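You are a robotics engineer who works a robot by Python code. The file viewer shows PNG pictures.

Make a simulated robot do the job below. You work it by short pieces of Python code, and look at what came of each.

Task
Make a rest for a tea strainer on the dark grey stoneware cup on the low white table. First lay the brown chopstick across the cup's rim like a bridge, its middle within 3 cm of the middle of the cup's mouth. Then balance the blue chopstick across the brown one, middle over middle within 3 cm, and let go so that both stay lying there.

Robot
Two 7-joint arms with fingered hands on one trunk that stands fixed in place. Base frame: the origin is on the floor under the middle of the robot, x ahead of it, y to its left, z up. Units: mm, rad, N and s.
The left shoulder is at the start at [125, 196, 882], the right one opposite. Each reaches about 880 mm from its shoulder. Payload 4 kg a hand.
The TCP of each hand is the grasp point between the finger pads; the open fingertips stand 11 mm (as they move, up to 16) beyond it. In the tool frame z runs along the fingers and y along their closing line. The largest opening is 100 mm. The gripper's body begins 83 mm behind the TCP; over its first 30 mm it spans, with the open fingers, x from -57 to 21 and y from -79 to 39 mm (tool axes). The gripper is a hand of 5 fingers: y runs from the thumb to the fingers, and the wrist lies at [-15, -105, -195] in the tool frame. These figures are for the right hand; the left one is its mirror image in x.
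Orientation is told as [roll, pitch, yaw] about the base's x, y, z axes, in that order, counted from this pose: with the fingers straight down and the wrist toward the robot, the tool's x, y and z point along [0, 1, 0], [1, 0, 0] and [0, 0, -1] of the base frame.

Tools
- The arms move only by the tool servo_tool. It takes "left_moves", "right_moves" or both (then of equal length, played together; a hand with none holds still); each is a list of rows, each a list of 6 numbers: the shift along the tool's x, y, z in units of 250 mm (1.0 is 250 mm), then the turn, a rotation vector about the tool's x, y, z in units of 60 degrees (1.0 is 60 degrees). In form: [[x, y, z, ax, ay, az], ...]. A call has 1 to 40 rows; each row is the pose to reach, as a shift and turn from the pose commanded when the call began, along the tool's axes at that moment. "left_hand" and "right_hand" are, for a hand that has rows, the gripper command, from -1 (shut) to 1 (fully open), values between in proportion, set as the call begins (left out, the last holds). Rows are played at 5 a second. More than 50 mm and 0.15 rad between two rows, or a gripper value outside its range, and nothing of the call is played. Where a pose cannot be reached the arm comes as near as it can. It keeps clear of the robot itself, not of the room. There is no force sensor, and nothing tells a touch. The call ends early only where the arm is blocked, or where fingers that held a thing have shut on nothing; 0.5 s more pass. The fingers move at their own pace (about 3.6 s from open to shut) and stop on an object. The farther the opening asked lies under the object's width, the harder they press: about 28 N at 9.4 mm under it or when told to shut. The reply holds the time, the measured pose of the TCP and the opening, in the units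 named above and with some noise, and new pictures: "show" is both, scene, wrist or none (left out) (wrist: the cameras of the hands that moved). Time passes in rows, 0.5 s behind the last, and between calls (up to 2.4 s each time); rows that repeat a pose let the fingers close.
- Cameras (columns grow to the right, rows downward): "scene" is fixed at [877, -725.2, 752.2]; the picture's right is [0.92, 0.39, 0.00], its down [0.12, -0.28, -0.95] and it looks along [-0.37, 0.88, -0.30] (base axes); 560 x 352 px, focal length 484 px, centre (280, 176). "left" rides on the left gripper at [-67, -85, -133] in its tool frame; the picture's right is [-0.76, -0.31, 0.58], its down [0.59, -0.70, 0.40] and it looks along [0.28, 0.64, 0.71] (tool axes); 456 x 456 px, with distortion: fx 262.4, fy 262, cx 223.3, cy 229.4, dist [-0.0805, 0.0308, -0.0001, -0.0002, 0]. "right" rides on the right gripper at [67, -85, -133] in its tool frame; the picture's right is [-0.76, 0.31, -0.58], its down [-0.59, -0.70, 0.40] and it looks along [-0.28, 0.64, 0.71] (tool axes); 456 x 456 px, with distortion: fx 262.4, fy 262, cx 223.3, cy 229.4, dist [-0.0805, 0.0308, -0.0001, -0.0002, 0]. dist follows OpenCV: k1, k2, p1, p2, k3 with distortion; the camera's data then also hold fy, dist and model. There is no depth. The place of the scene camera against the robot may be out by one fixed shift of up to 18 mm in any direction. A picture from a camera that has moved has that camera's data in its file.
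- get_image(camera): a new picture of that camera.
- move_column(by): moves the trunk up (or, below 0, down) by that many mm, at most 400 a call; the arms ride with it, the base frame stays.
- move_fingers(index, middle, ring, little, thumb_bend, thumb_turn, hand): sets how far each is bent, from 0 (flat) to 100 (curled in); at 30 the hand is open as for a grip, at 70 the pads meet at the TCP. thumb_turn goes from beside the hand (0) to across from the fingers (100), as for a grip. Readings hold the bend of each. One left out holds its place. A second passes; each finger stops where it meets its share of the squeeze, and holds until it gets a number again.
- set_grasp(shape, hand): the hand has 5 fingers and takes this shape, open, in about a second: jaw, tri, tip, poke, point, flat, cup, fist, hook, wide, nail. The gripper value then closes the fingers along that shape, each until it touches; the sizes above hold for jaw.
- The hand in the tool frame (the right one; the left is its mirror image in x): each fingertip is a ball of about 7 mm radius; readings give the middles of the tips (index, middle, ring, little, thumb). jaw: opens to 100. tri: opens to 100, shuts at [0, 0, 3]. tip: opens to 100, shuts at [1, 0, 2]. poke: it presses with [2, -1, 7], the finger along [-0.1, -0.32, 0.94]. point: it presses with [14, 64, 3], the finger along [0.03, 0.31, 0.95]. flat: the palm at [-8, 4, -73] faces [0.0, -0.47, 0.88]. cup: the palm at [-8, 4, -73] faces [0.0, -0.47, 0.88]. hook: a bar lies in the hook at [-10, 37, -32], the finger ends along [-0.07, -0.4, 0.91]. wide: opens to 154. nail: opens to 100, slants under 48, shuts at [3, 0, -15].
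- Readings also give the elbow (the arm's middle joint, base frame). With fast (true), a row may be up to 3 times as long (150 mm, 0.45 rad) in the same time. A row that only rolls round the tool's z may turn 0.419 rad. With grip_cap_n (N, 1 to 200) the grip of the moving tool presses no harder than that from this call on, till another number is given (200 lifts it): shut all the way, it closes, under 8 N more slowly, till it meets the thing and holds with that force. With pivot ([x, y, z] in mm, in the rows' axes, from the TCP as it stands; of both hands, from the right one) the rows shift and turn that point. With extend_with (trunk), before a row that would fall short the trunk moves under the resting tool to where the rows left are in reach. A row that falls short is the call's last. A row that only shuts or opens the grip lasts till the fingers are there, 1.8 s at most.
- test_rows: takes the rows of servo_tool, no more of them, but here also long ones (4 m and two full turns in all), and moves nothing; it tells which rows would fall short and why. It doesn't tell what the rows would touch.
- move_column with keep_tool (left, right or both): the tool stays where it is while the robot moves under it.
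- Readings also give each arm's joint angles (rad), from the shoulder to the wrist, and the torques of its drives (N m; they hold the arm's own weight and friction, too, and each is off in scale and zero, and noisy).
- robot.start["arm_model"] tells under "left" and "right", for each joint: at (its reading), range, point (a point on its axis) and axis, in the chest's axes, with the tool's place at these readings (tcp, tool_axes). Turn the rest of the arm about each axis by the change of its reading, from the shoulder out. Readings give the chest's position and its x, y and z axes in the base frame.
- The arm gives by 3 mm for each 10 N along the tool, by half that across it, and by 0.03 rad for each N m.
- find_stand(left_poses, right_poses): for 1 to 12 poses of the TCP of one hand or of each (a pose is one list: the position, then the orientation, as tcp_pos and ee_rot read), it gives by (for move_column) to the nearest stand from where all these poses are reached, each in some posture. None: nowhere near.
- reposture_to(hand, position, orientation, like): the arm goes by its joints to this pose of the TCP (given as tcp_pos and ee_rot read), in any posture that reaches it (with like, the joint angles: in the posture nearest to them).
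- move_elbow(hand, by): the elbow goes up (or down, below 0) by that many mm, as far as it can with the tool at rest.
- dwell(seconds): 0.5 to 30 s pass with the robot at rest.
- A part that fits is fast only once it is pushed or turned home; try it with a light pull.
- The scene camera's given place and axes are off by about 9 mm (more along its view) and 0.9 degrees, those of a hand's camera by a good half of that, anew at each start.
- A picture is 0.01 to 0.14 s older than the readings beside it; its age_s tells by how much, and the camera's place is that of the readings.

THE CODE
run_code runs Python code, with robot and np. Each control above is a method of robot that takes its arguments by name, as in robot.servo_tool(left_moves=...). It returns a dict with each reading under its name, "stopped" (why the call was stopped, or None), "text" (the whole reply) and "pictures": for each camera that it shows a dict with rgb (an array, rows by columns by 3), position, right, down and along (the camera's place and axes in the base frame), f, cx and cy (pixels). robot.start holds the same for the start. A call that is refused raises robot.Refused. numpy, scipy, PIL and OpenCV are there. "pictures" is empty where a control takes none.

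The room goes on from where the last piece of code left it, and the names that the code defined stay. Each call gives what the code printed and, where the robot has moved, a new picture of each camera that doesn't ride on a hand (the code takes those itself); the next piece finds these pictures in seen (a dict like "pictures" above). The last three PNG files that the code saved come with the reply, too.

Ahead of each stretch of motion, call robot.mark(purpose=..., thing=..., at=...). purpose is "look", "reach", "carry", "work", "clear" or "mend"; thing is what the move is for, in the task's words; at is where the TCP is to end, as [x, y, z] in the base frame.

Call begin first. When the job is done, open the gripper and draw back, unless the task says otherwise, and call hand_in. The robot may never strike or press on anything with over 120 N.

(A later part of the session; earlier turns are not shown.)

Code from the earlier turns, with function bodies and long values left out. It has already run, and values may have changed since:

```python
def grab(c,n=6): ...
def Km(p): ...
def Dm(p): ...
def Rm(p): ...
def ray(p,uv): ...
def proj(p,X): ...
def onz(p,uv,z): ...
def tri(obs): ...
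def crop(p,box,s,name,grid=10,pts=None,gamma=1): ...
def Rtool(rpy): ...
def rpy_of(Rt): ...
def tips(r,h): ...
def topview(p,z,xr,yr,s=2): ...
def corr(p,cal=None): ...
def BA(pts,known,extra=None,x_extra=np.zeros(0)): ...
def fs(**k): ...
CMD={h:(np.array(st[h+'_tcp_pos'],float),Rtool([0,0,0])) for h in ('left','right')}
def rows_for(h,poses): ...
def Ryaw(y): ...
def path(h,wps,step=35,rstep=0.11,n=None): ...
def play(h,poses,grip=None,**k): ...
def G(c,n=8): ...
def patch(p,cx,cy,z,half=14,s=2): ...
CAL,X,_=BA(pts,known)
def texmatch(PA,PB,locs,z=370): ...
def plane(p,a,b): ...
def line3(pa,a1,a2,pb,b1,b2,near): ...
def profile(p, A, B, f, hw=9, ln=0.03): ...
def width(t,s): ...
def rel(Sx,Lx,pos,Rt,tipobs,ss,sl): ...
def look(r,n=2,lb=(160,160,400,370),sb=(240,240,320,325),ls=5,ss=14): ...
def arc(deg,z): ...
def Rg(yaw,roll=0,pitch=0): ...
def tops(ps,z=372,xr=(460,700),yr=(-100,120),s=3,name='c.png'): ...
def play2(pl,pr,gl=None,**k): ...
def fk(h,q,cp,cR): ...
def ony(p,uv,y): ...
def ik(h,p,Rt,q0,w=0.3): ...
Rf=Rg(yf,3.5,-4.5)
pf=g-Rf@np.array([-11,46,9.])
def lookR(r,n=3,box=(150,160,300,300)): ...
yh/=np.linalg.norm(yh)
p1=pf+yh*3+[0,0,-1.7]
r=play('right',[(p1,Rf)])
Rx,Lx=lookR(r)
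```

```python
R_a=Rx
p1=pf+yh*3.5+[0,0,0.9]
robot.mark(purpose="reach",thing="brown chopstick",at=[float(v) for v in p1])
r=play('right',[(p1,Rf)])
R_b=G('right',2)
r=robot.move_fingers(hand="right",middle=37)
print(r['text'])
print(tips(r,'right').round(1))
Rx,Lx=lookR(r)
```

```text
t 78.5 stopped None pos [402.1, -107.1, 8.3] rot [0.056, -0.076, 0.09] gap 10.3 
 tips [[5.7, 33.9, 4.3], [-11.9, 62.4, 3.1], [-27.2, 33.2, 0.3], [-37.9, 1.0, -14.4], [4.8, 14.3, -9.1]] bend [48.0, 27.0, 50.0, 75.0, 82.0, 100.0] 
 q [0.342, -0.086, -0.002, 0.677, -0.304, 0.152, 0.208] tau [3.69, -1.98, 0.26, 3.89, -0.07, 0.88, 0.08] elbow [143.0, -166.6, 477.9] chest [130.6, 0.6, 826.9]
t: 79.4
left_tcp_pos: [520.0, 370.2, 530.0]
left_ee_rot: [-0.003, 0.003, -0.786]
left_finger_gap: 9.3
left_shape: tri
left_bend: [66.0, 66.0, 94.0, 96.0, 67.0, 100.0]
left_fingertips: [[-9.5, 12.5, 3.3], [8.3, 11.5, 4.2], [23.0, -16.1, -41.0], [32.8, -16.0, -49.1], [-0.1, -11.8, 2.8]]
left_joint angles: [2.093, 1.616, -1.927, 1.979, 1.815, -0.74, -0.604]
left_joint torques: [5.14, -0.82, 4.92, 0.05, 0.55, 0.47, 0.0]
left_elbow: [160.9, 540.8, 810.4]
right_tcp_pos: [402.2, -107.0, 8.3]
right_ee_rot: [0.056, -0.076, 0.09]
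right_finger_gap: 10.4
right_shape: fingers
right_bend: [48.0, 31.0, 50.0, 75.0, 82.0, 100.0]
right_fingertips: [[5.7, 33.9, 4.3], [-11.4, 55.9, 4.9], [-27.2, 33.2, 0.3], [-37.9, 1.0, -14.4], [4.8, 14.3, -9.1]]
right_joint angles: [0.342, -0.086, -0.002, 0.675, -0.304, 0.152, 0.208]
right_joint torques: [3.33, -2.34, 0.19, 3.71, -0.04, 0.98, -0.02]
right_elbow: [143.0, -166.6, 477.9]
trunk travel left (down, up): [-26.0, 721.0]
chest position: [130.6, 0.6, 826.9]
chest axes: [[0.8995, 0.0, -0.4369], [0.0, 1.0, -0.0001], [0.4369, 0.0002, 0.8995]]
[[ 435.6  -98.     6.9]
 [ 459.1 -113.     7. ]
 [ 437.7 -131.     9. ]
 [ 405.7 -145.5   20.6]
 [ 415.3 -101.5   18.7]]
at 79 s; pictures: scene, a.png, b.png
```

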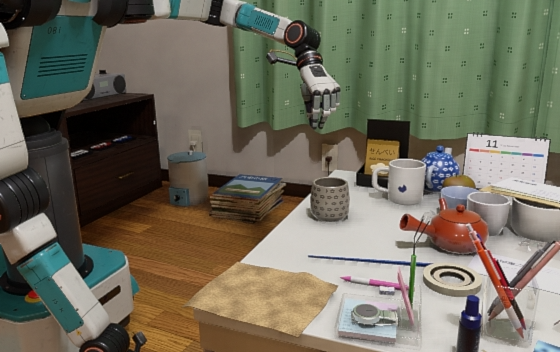

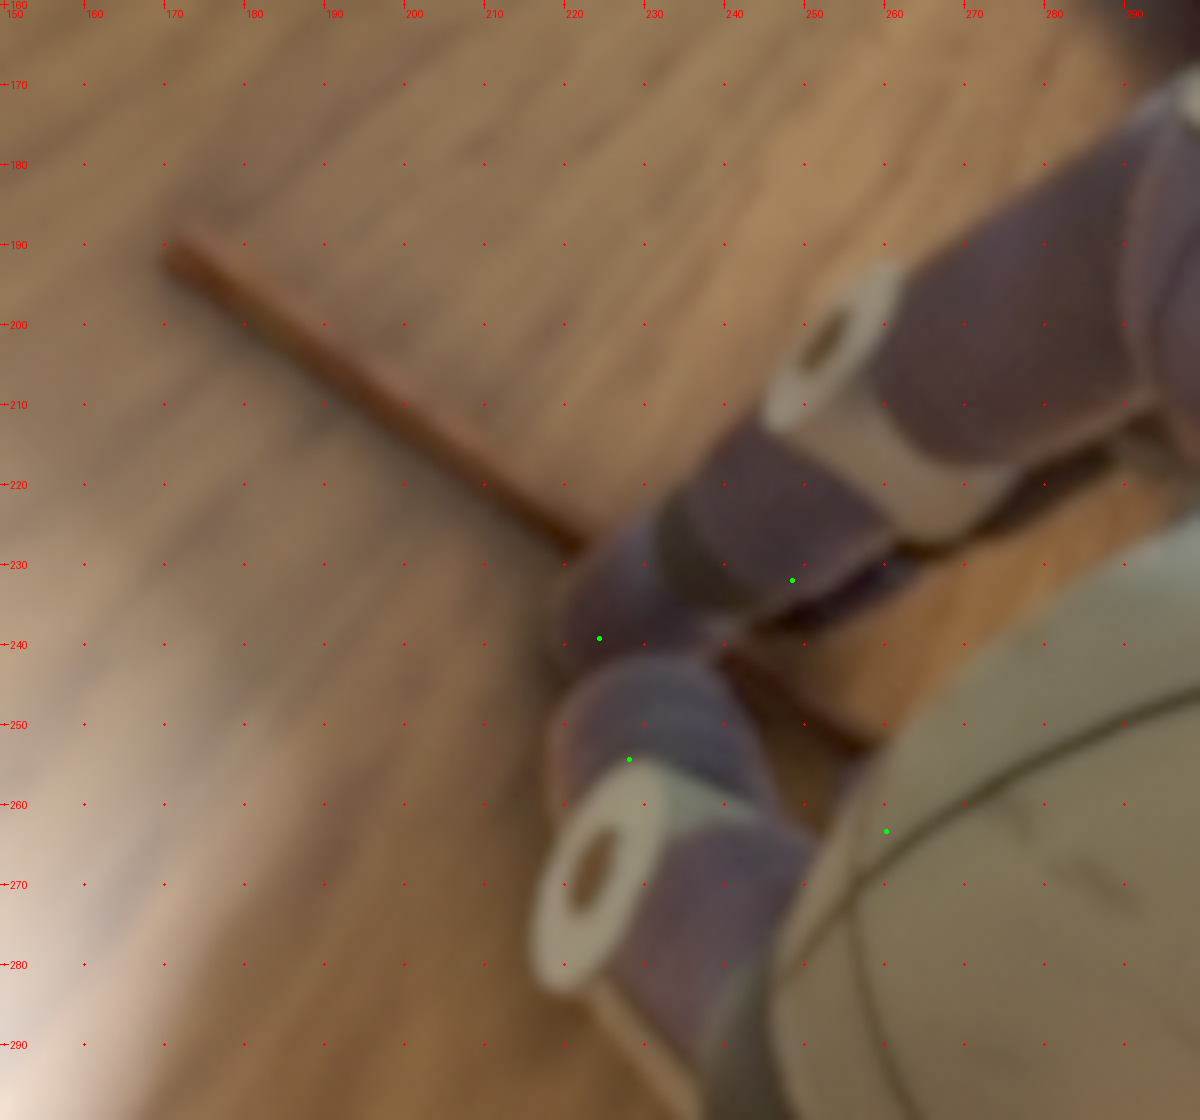

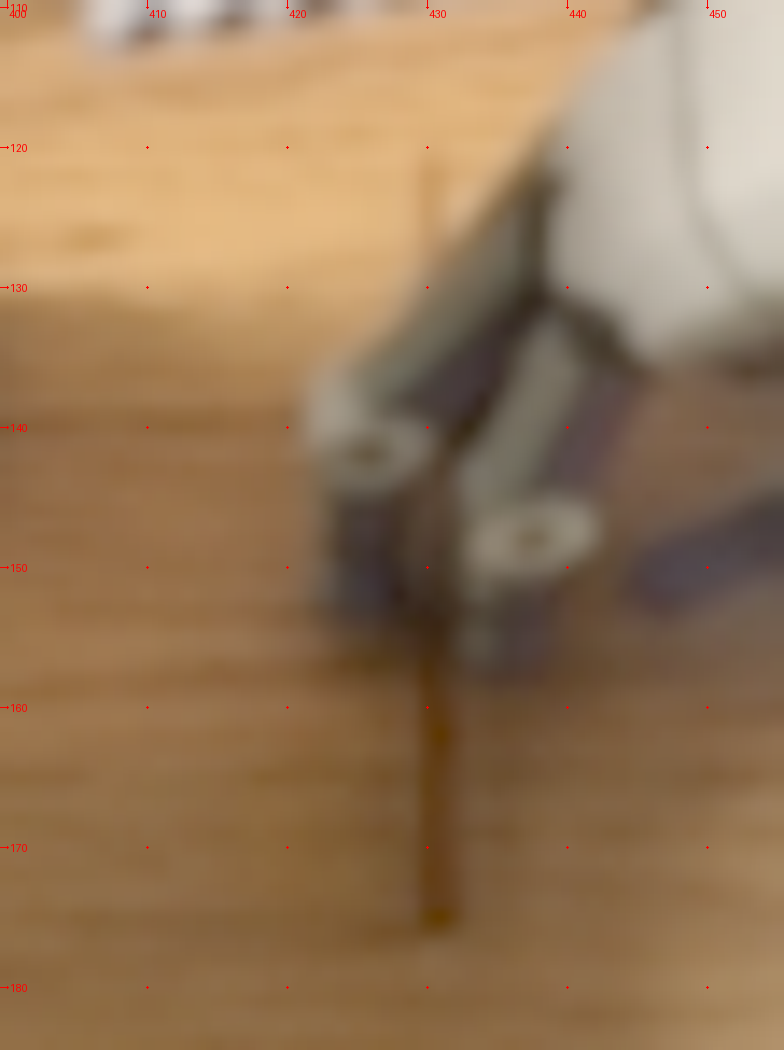

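```python
p1=pf+yh*3.5+[0,0,1.7]
robot.mark(purpose="reach",thing="brown chopstick",at=[float(v) for v in p1])
r=play('right',[(p1,Rf)])
print(tips(r,'right').round(1))
Rx,Lx=lookR(r)
```

```text
t 79.9 stopped None pos [404.1, -106.2, 8.0] rot [0.056, -0.076, 0.09] gap 10.4 
 tips [[5.7, 33.9, 4.3], [-10.5, 53.4, 5.0], [-27.2, 33.2, 0.3], [-37.9, 1.0, -14.4], [4.8, 14.3, -9.1]] bend [48.0, 33.0, 50.0, 75.0, 82.0, 100.0] 
 q [0.339, -0.086, -0.005, 0.682, -0.304, 0.148, 0.209] tau [2.8, -1.62, -0.04, 4.2, -0.03, 0.89, 0.08] elbow [142.1, -165.4, 475.2] chest [130.6, 0.7, 826.9]
[[ 437.5  -97.2    6.6]
 [ 458.5 -111.5    6.5]
 [ 439.6 -130.2    8.7]
 [ 407.6 -144.7   20.3]
 [ 417.2 -100.7   18.4]]
at 80 s; pictures: scene, a.png, b.png
```

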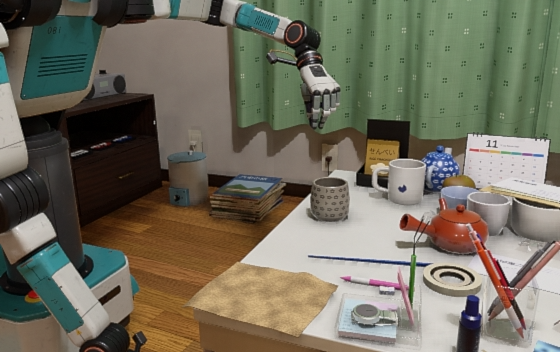

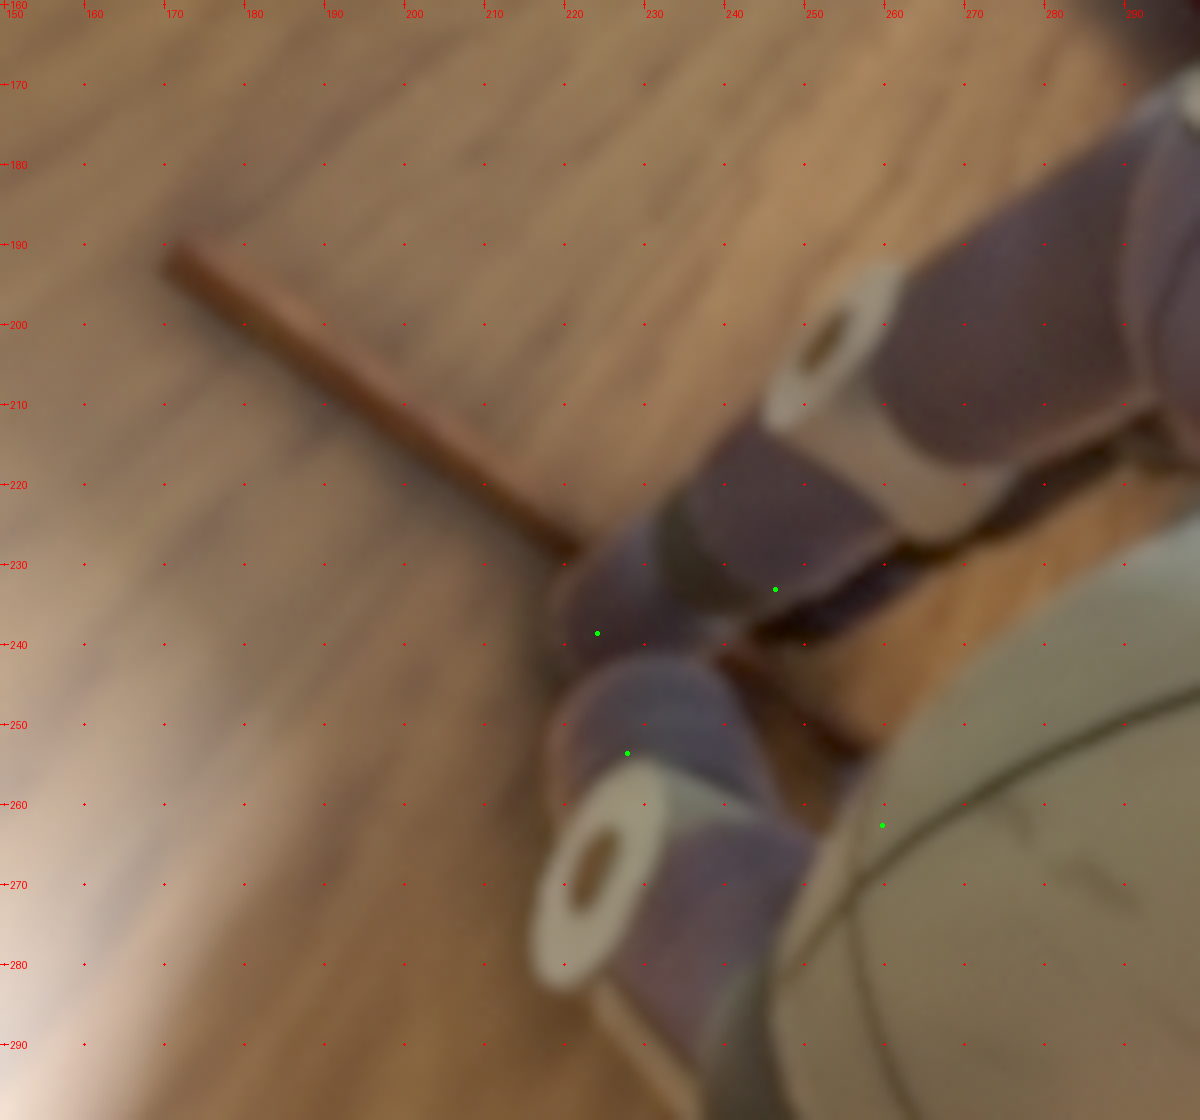

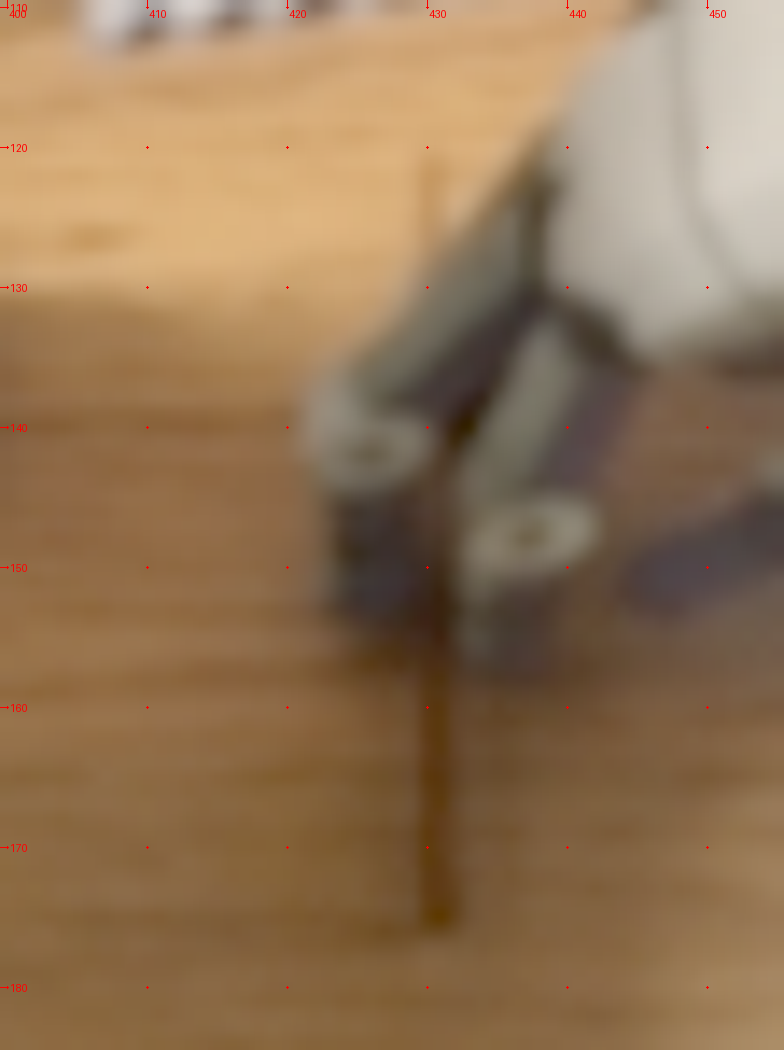

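```python
g=robot.get_image(camera='right'); print(g['text']); print(g.keys())
def stick_tool(p,uvs,z):
    pc=corr(p); 
    return [onz(pc,uv,z) for uv in uvs]
print(CAL)
```

```text
taken
dict_keys(['stopped', 'text', 'taken', 'pictures'])
{'scene': array([ 4.10212462, -5.5152299 ,  5.80398723, -0.00046249,  0.00491902,  0.02319427]), 'left': array([-2.85128503,  0.73079859,  3.70816168, -0.00263054,  0.0038576 ,  0.00062808]), 'right': array([ 0.72116898,  1.07290705,  1.51837386,  0.00390334,  0.00114136, -0.00510637])}
at 80 s; pictures: none, as the robot has not moved
```

```python
def toolcam(p):
    h=p['cam']; s=1 if h=='right' else -1
    q=dict(p)
    q['position']=np.array([67.*s,-85,-133])
    if h=='right':
        q['right']=np.array([-0.76,0.31,-0.58]);q['down']=np.array([-0.59,-0.70,0.40]);q['along']=np.array([-0.28,0.64,0.71])
    else:
        q['right']=np.array([-0.76,-0.31,0.58]);q['down']=np.array([0.59,-0.70,0.40]);q['along']=np.array([0.28,0.64,0.71])
    return corr(q)
tc=toolcam(Rx)
print(proj(tc,r['right_fingertips']).round(1))
for uv in [(171.5,191.5),(196,210),(220,227.8),(243,243),(257,253)]:
    dd=ray(tc,uv); n=Rf[2]; t=(2.4-8.9-n@tc['position'])/(n@dd); print(uv,(tc['position']+t*dd).round(1))
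crop(Rx,(205,210,275,275),14,'a.png',grid=5,gamma=.45,pts=proj(tc,r['right_fingertips']))
```

```text
[[227.3 239.7]
 [249.5 234.2]
 [263.  264. ]
 [279.6 305. ]
 [231.4 254.8]]
(171.5, 191.5) [57.1 45.5 13.6]
(196, 210) [34.9 44.9 12.2]
(220, 227.8) [12.2 44.5 10.8]
(243, 243) [-10.1  45.7   9.5]
(257, 253) [-24.6  45.9   8.6]
at 80 s; pictures: a.png
```

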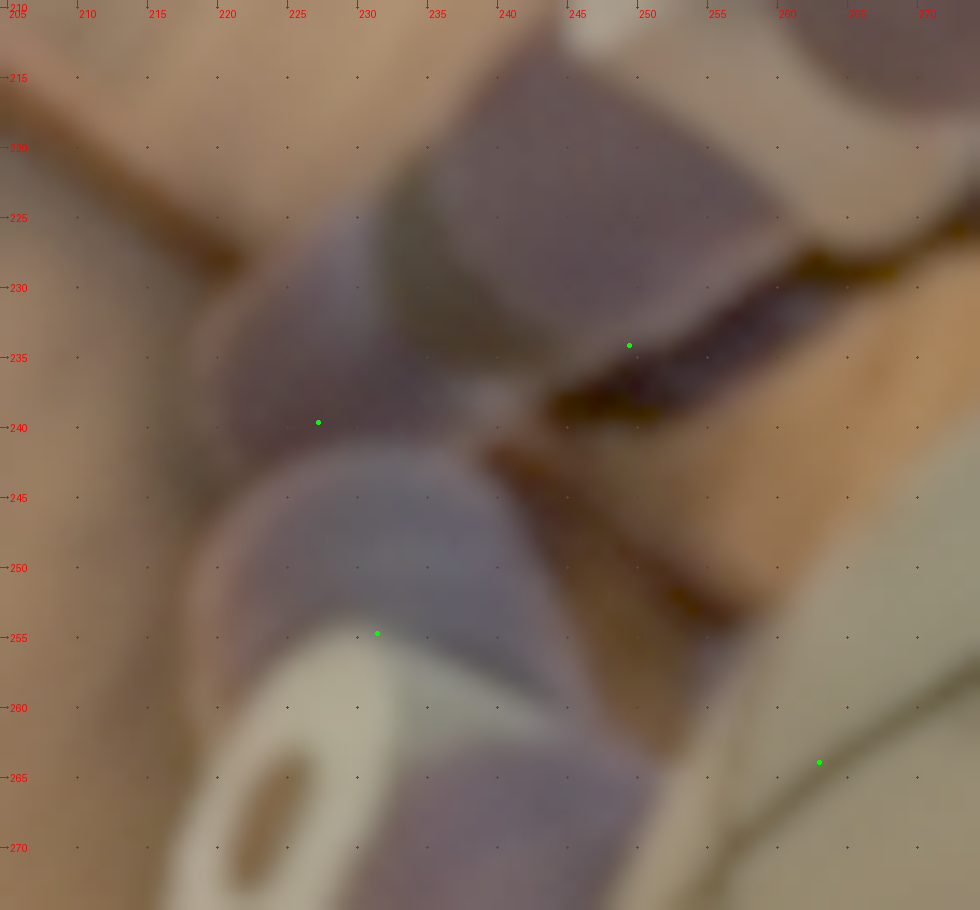

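```python
p1=pf+yh*3.5+[0,0,2.3]
robot.mark(purpose="reach",thing="brown chopstick",at=[float(v) for v in p1])
r=play('right',[(p1,Rf)]*2)
Rprev=Rx
Rx,Lx=lookR(r)
crop(Rx,(205,210,275,275),14,'c.png',grid=5,gamma=.45,pts=proj(tc,r['right_fingertips']))
```

```text
t 80.7 stopped None pos [403.9, -106.3, 8.5] rot [0.056, -0.076, 0.09] gap 10.4 
 tips [[5.7, 33.9, 4.3], [-10.8, 50.7, 3.9], [-27.2, 33.2, 0.3], [-37.9, 1.0, -14.4], [4.8, 14.3, -9.1]] bend [48.0, 34.0, 50.0, 75.0, 82.0, 100.0] 
 q [0.335, -0.084, -0.007, 0.689, -0.304, 0.145, 0.209] tau [3.58, -2.08, 0.47, 4.41, -0.08, 0.95, -0.05] elbow [141.7, -167.1, 476.7] chest [130.6, 0.6, 826.9]
at 81 s; pictures: scene, a.png, b.png, c.png
```

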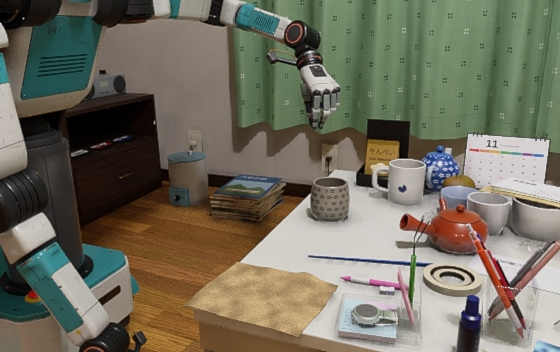

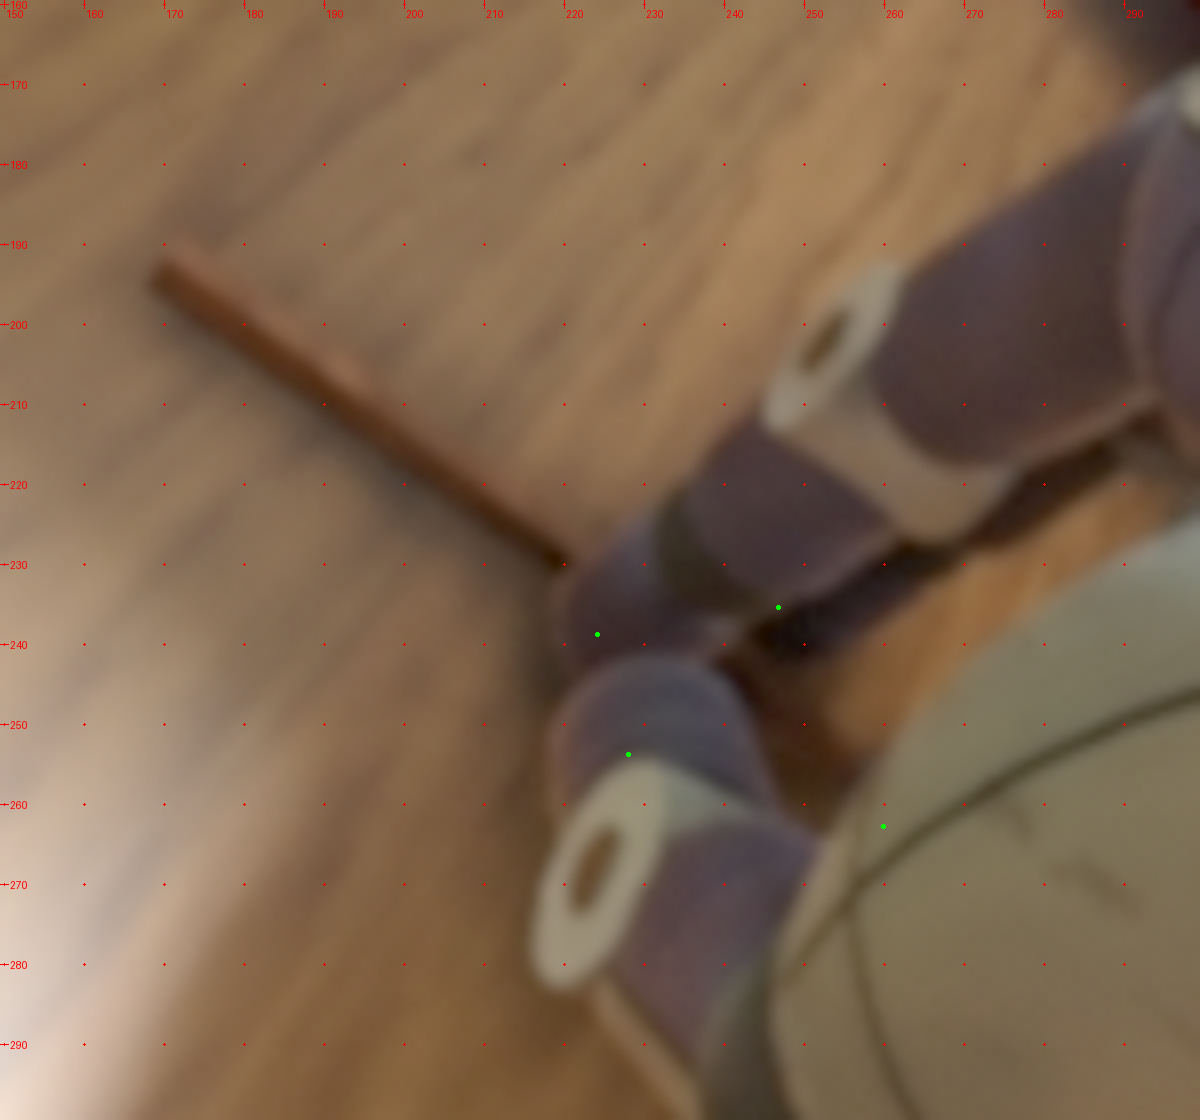

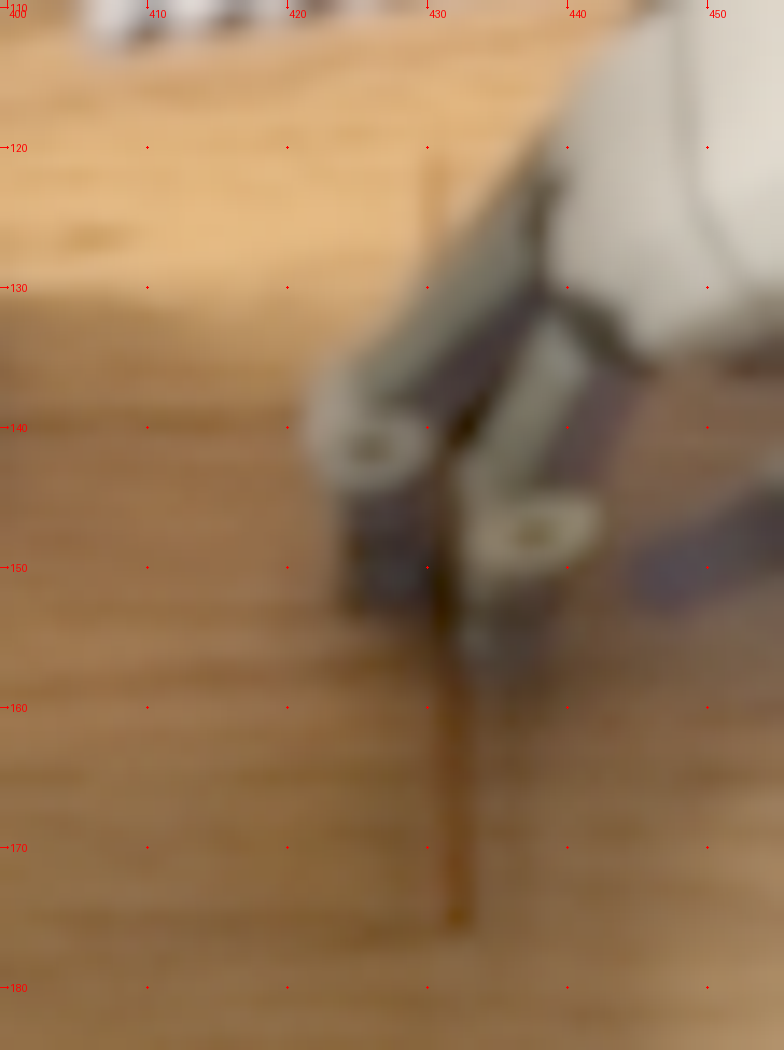

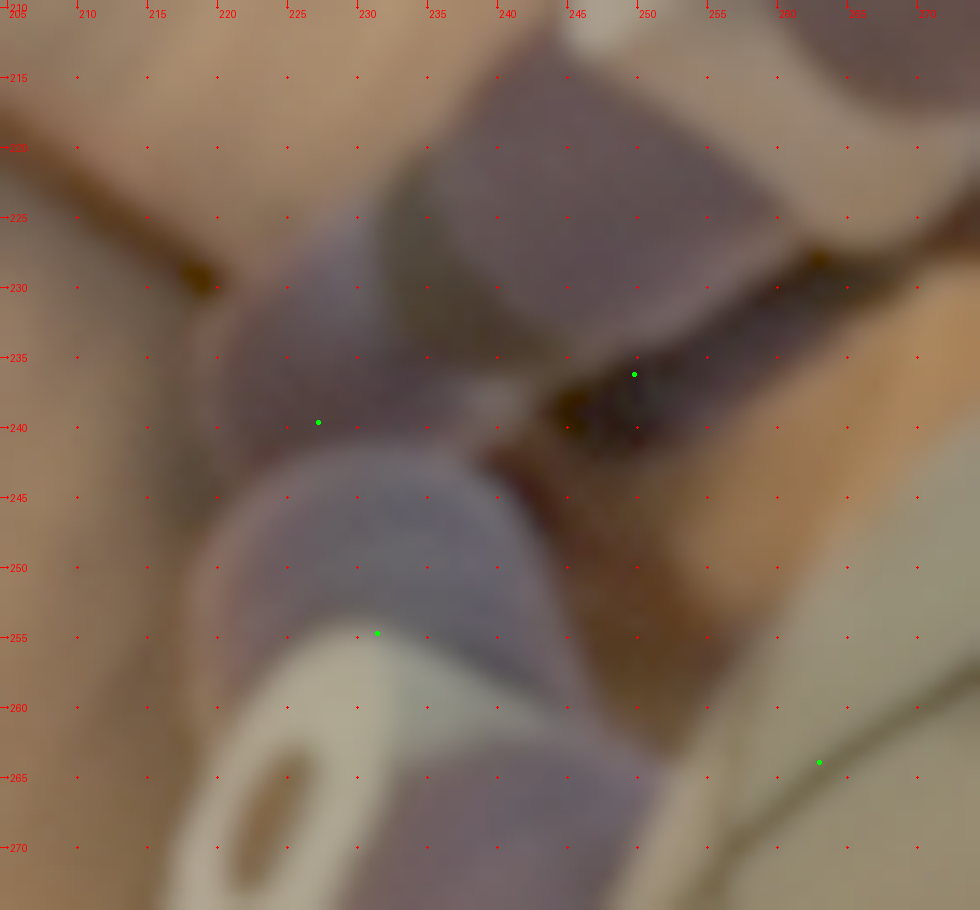

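```python
r=robot.dwell(seconds=0.6); print(r['right_fingertips'],r['right_bend'],r['right_joint torques'])
Rx,Lx=lookR(r)
```

```text
[[5.7, 33.9, 4.3], [-10.8, 50.7, 3.9], [-27.2, 33.2, 0.3], [-37.9, 1.0, -14.4], [4.8, 14.3, -9.1]] [48.0, 35.0, 50.0, 75.0, 82.0, 100.0] [3.47, -2.3, -0.04, 3.89, -0.04, 0.97, 0.01]
at 81 s; pictures: scene, a.png, b.png
```

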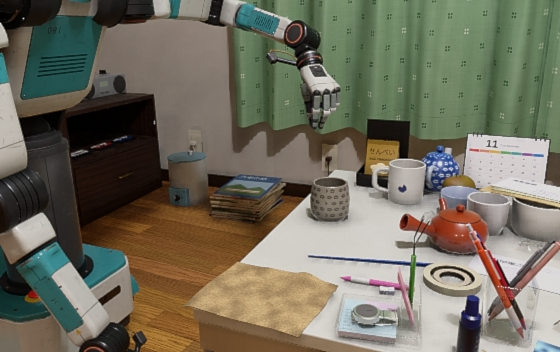

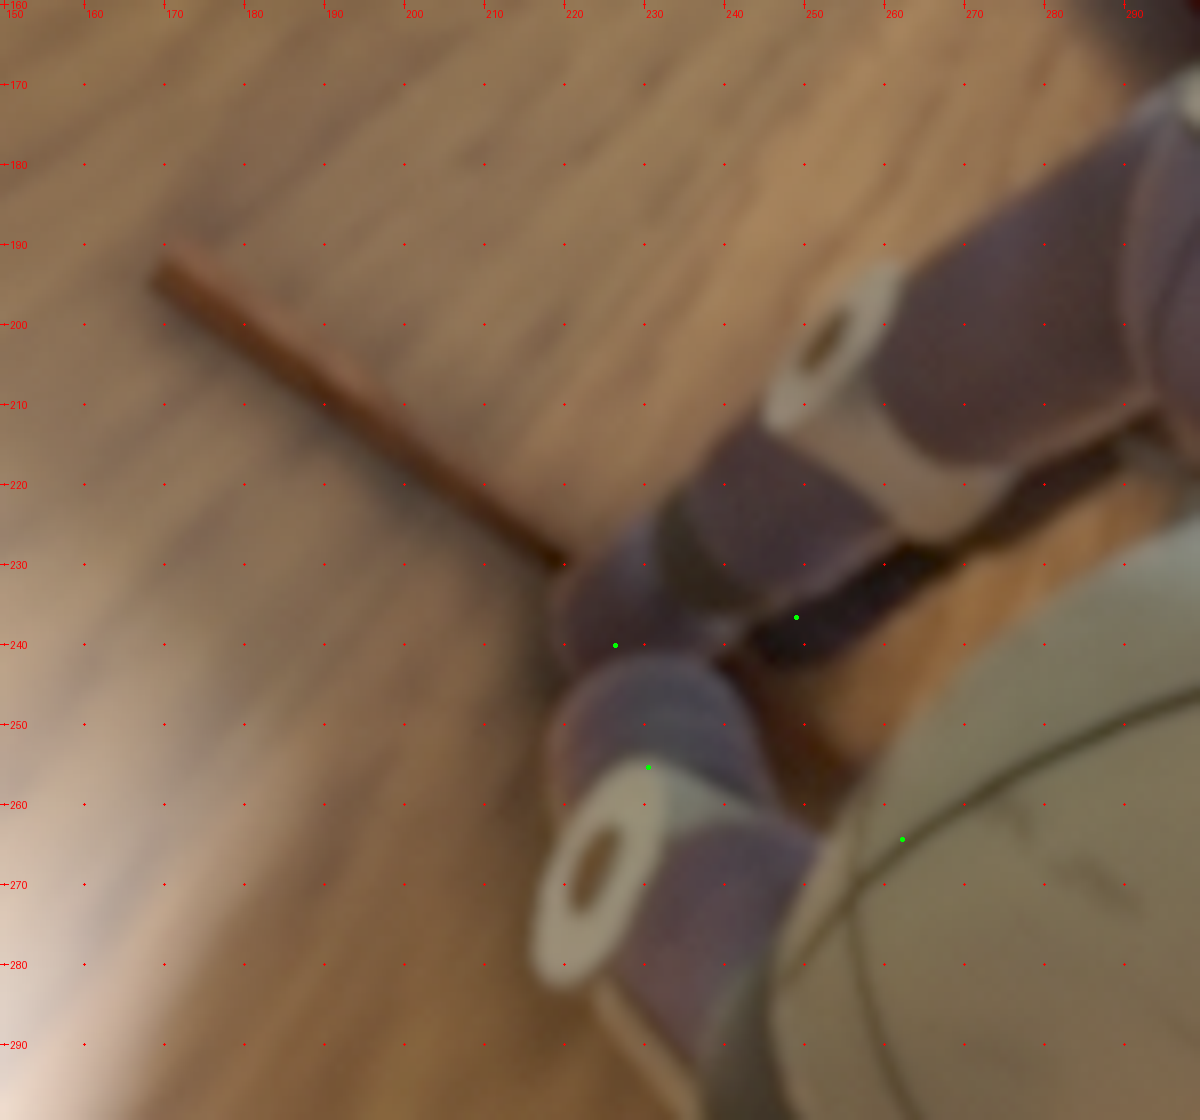

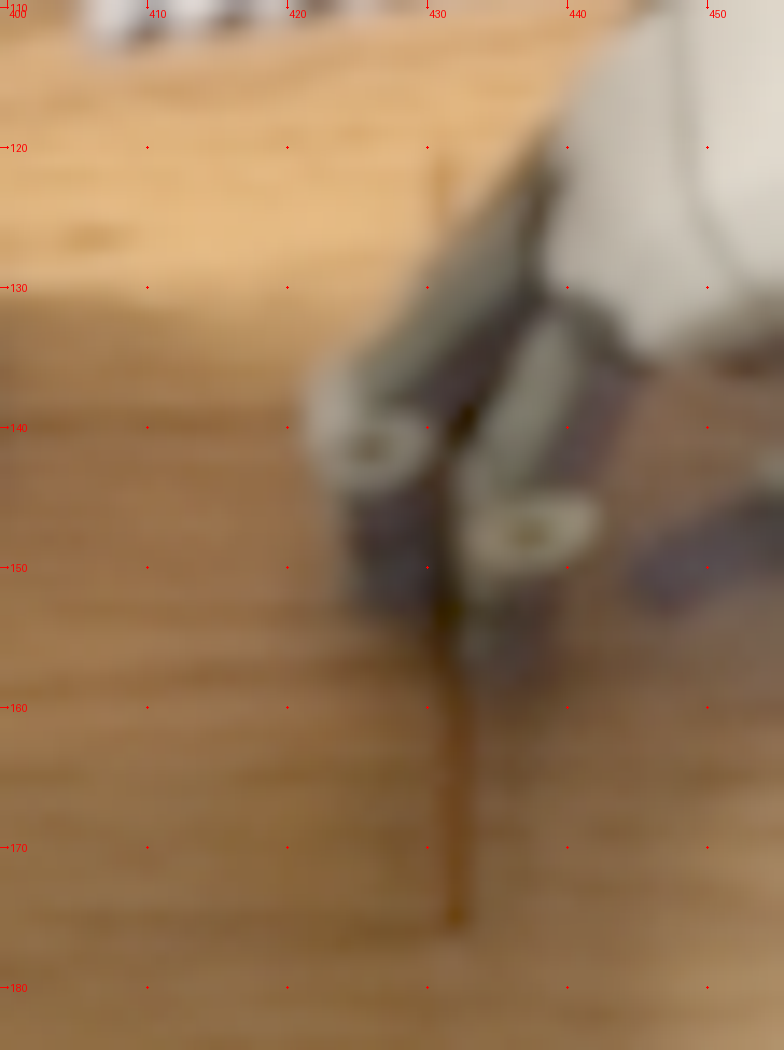

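```python
p2=p1+[0,0,12]
robot.mark(purpose="carry",thing="brown chopstick",at=[float(v) for v in p2])
R_hold0=Rx
r=play('right',[(p1+[0,0,z],Rf) for z in (1.5,4,8,12)])
Rx,Lx=lookR(r)
```

```text
t 82.6 stopped None pos [403.8, -108.3, 22.2] rot [0.056, -0.076, 0.09] gap 10.4 
 tips [[5.7, 33.9, 4.3], [-10.7, 48.9, 3.7], [-27.2, 33.2, 0.3], [-37.9, 1.0, -14.4], [4.8, 14.3, -9.1]] bend [48.0, 37.0, 50.0, 75.0, 82.0, 100.0] 
 q [0.279, -0.066, -0.056, 0.822, -0.291, 0.068, 0.241] tau [2.24, -2.32, 0.01, 5.09, -0.04, 0.91, 0.02] elbow [118.9, -173.5, 475.5] chest [130.6, 0.7, 826.9]
at 83 s; pictures: scene, a.png, b.png
```

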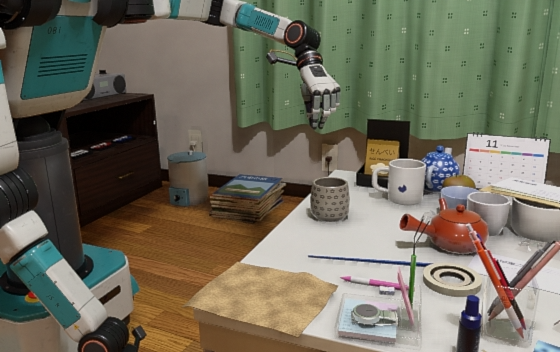

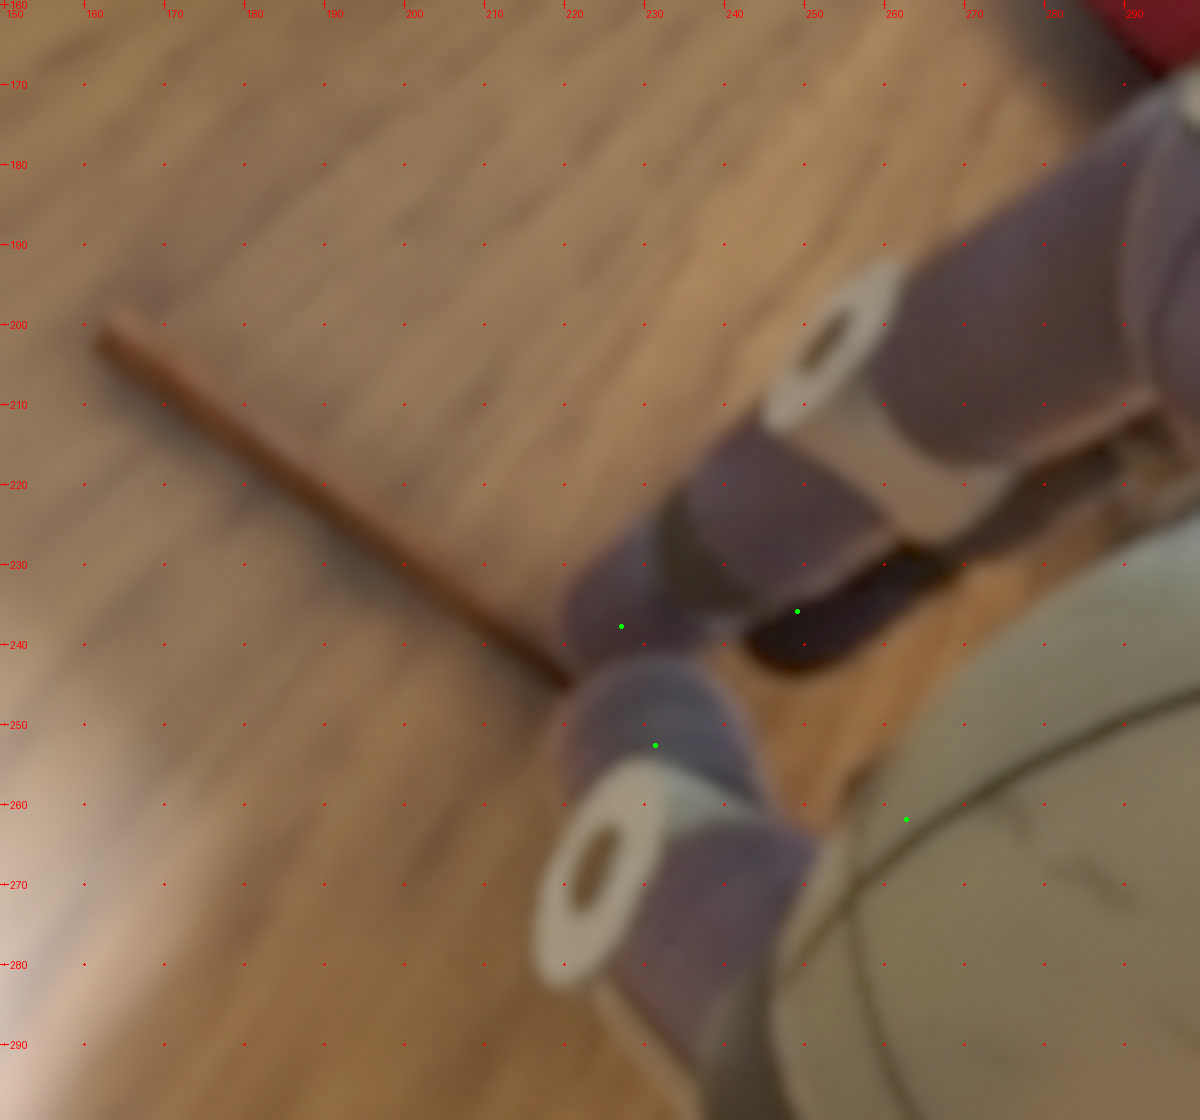

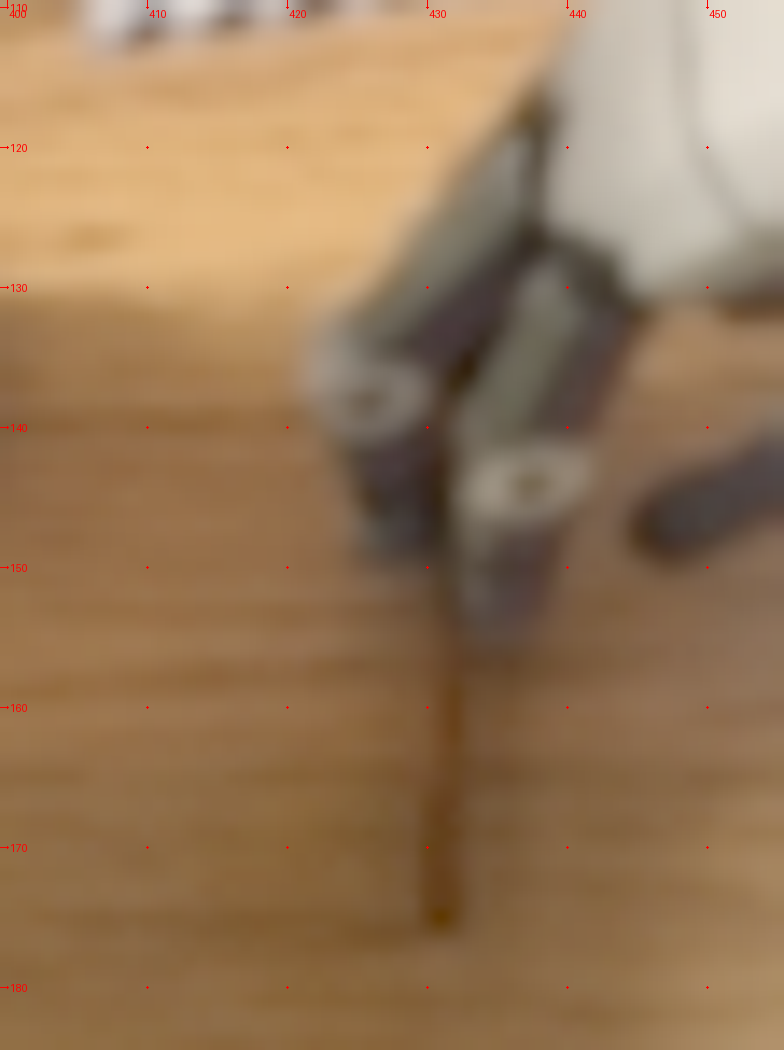

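```python
pc_,Rc_=CMD['right']
def wcam(p,pose):
    q=toolcam(p); P,R=pose
    q['position']=P+R@q['position']
    for k in ('right','down','along'): q[k]=R@q[k]
    return q
wc=wcam(Rx,CMD['right'])
for uv in [(163,200.8),(190,221.5),(219,243.3)]:
    print(onz(wc,uv,2.4).round(1),onz(corr(Rx),uv,2.4).round(1))
wc0=wcam(Rprev,(pf+yh*3.5+[0,0,1.2],Rf))
for uv in [(171.5,191.5),(196,210),(220,227.8)]:
    print(onz(wc0,uv,2.4).round(1),onz(corr(Rprev),uv,2.4).round(1))
crop(Rx,(0,0,456,456),2,'a.png',grid=50,gamma=.6)
print([j['range'] for j in robot.start['arm_model']['right']['joints']] if 'joints' in robot.start['arm_model']['right'] else robot.start['arm_model']['right'])
```

```text
[444.2 -44.1   2.4] [443.  -46.2   2.4]
[445.3 -70.    2.4] [444.  -72.    2.4]
[446.8 -98.9   2.4] [ 445.3 -100.9    2.4]
[444.4 -45.2   2.4] [445.2 -46.3   2.4]
[445.8 -67.5   2.4] [446.5 -68.7   2.4]
[447.5 -90.2   2.4] [448.1 -91.5   2.4]
{'at': [0.88349, 1.23098, -0.42062, 2.18288, -2.17538, 1.3542, -2.40925], 'range': [[-1.15192, 2.96706], [-0.40143, 2.56563], [-2.56563, 2.56563], [0.03491, 2.51327], [-2.86234, 2.86234], [-2.00713, 2.00713], [-3.00197, 3.00197]], 'point': [[19.5, -125.2, 0.2], [19.5, -196.1, 0.2], [46.0, -293.2, -21.6], [134.6, -515.6, -58.3], [214.0, -470.5, -4.8], [336.7, -329.8, 102.7], [383.2, -329.8, 73.3]], 'axis': [[0.0, -1.0, 0.0001], [-0.6341, 0.0, -0.7732], [0.2577, -0.9428, -0.2113], [-0.4065, -0.3042, 0.8615], [0.5694, 0.6531, 0.4993], [-0.3568, 0.7434, -0.5657], [0.8457, -0.0001, -0.5337]], 'slides': [False, False, False, False, False, False, False], 'tcp': [504.1, -314.8, -42.4], 'tool_axes': [[0.0, 1.0, -0.0003], [0.9352, 0.0001, 0.3542], [0.3542, -0.0003, -0.9352]]}
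at 83 s; pictures: a.png
```

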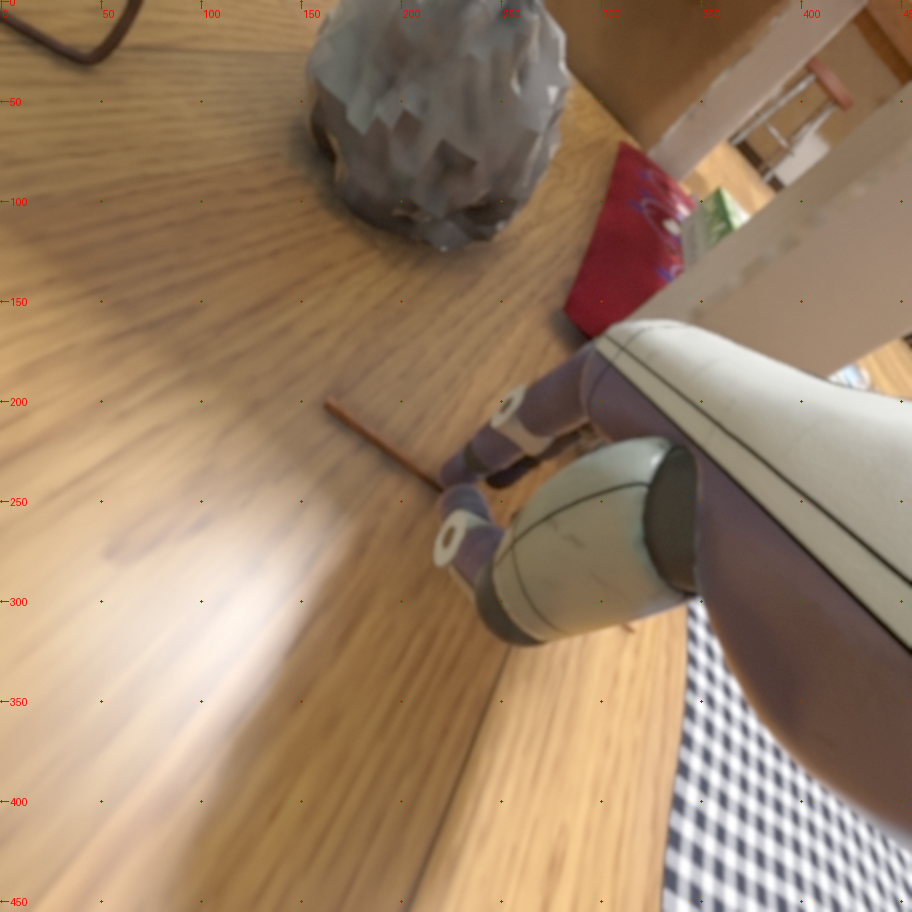

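```python
robot.mark(purpose="mend",thing="brown chopstick",at=[float(v) for v in CMD['right'][0]])
r=robot.move_fingers(hand="right",index=55,ring=56,middle=34)
print(r['stopped'],r['right_fingertips'],r['right_bend'],r['right_joint torques'],r['right_tcp_pos'])
Rx,Lx=lookR(r)
```

```text
None [[6.8, 26.3, 4.3], [-11.1, 52.2, 4.1], [-28.2, 26.0, -0.2], [-37.9, 1.0, -14.4], [4.8, 14.3, -9.1]] [55.0, 34.0, 55.0, 75.0, 82.0, 100.0] [2.91, -2.22, 0.32, 4.38, -0.06, 0.99, -0.02] [403.8, -107.9, 22.2]
at 84 s; pictures: scene, a.png, b.png
```

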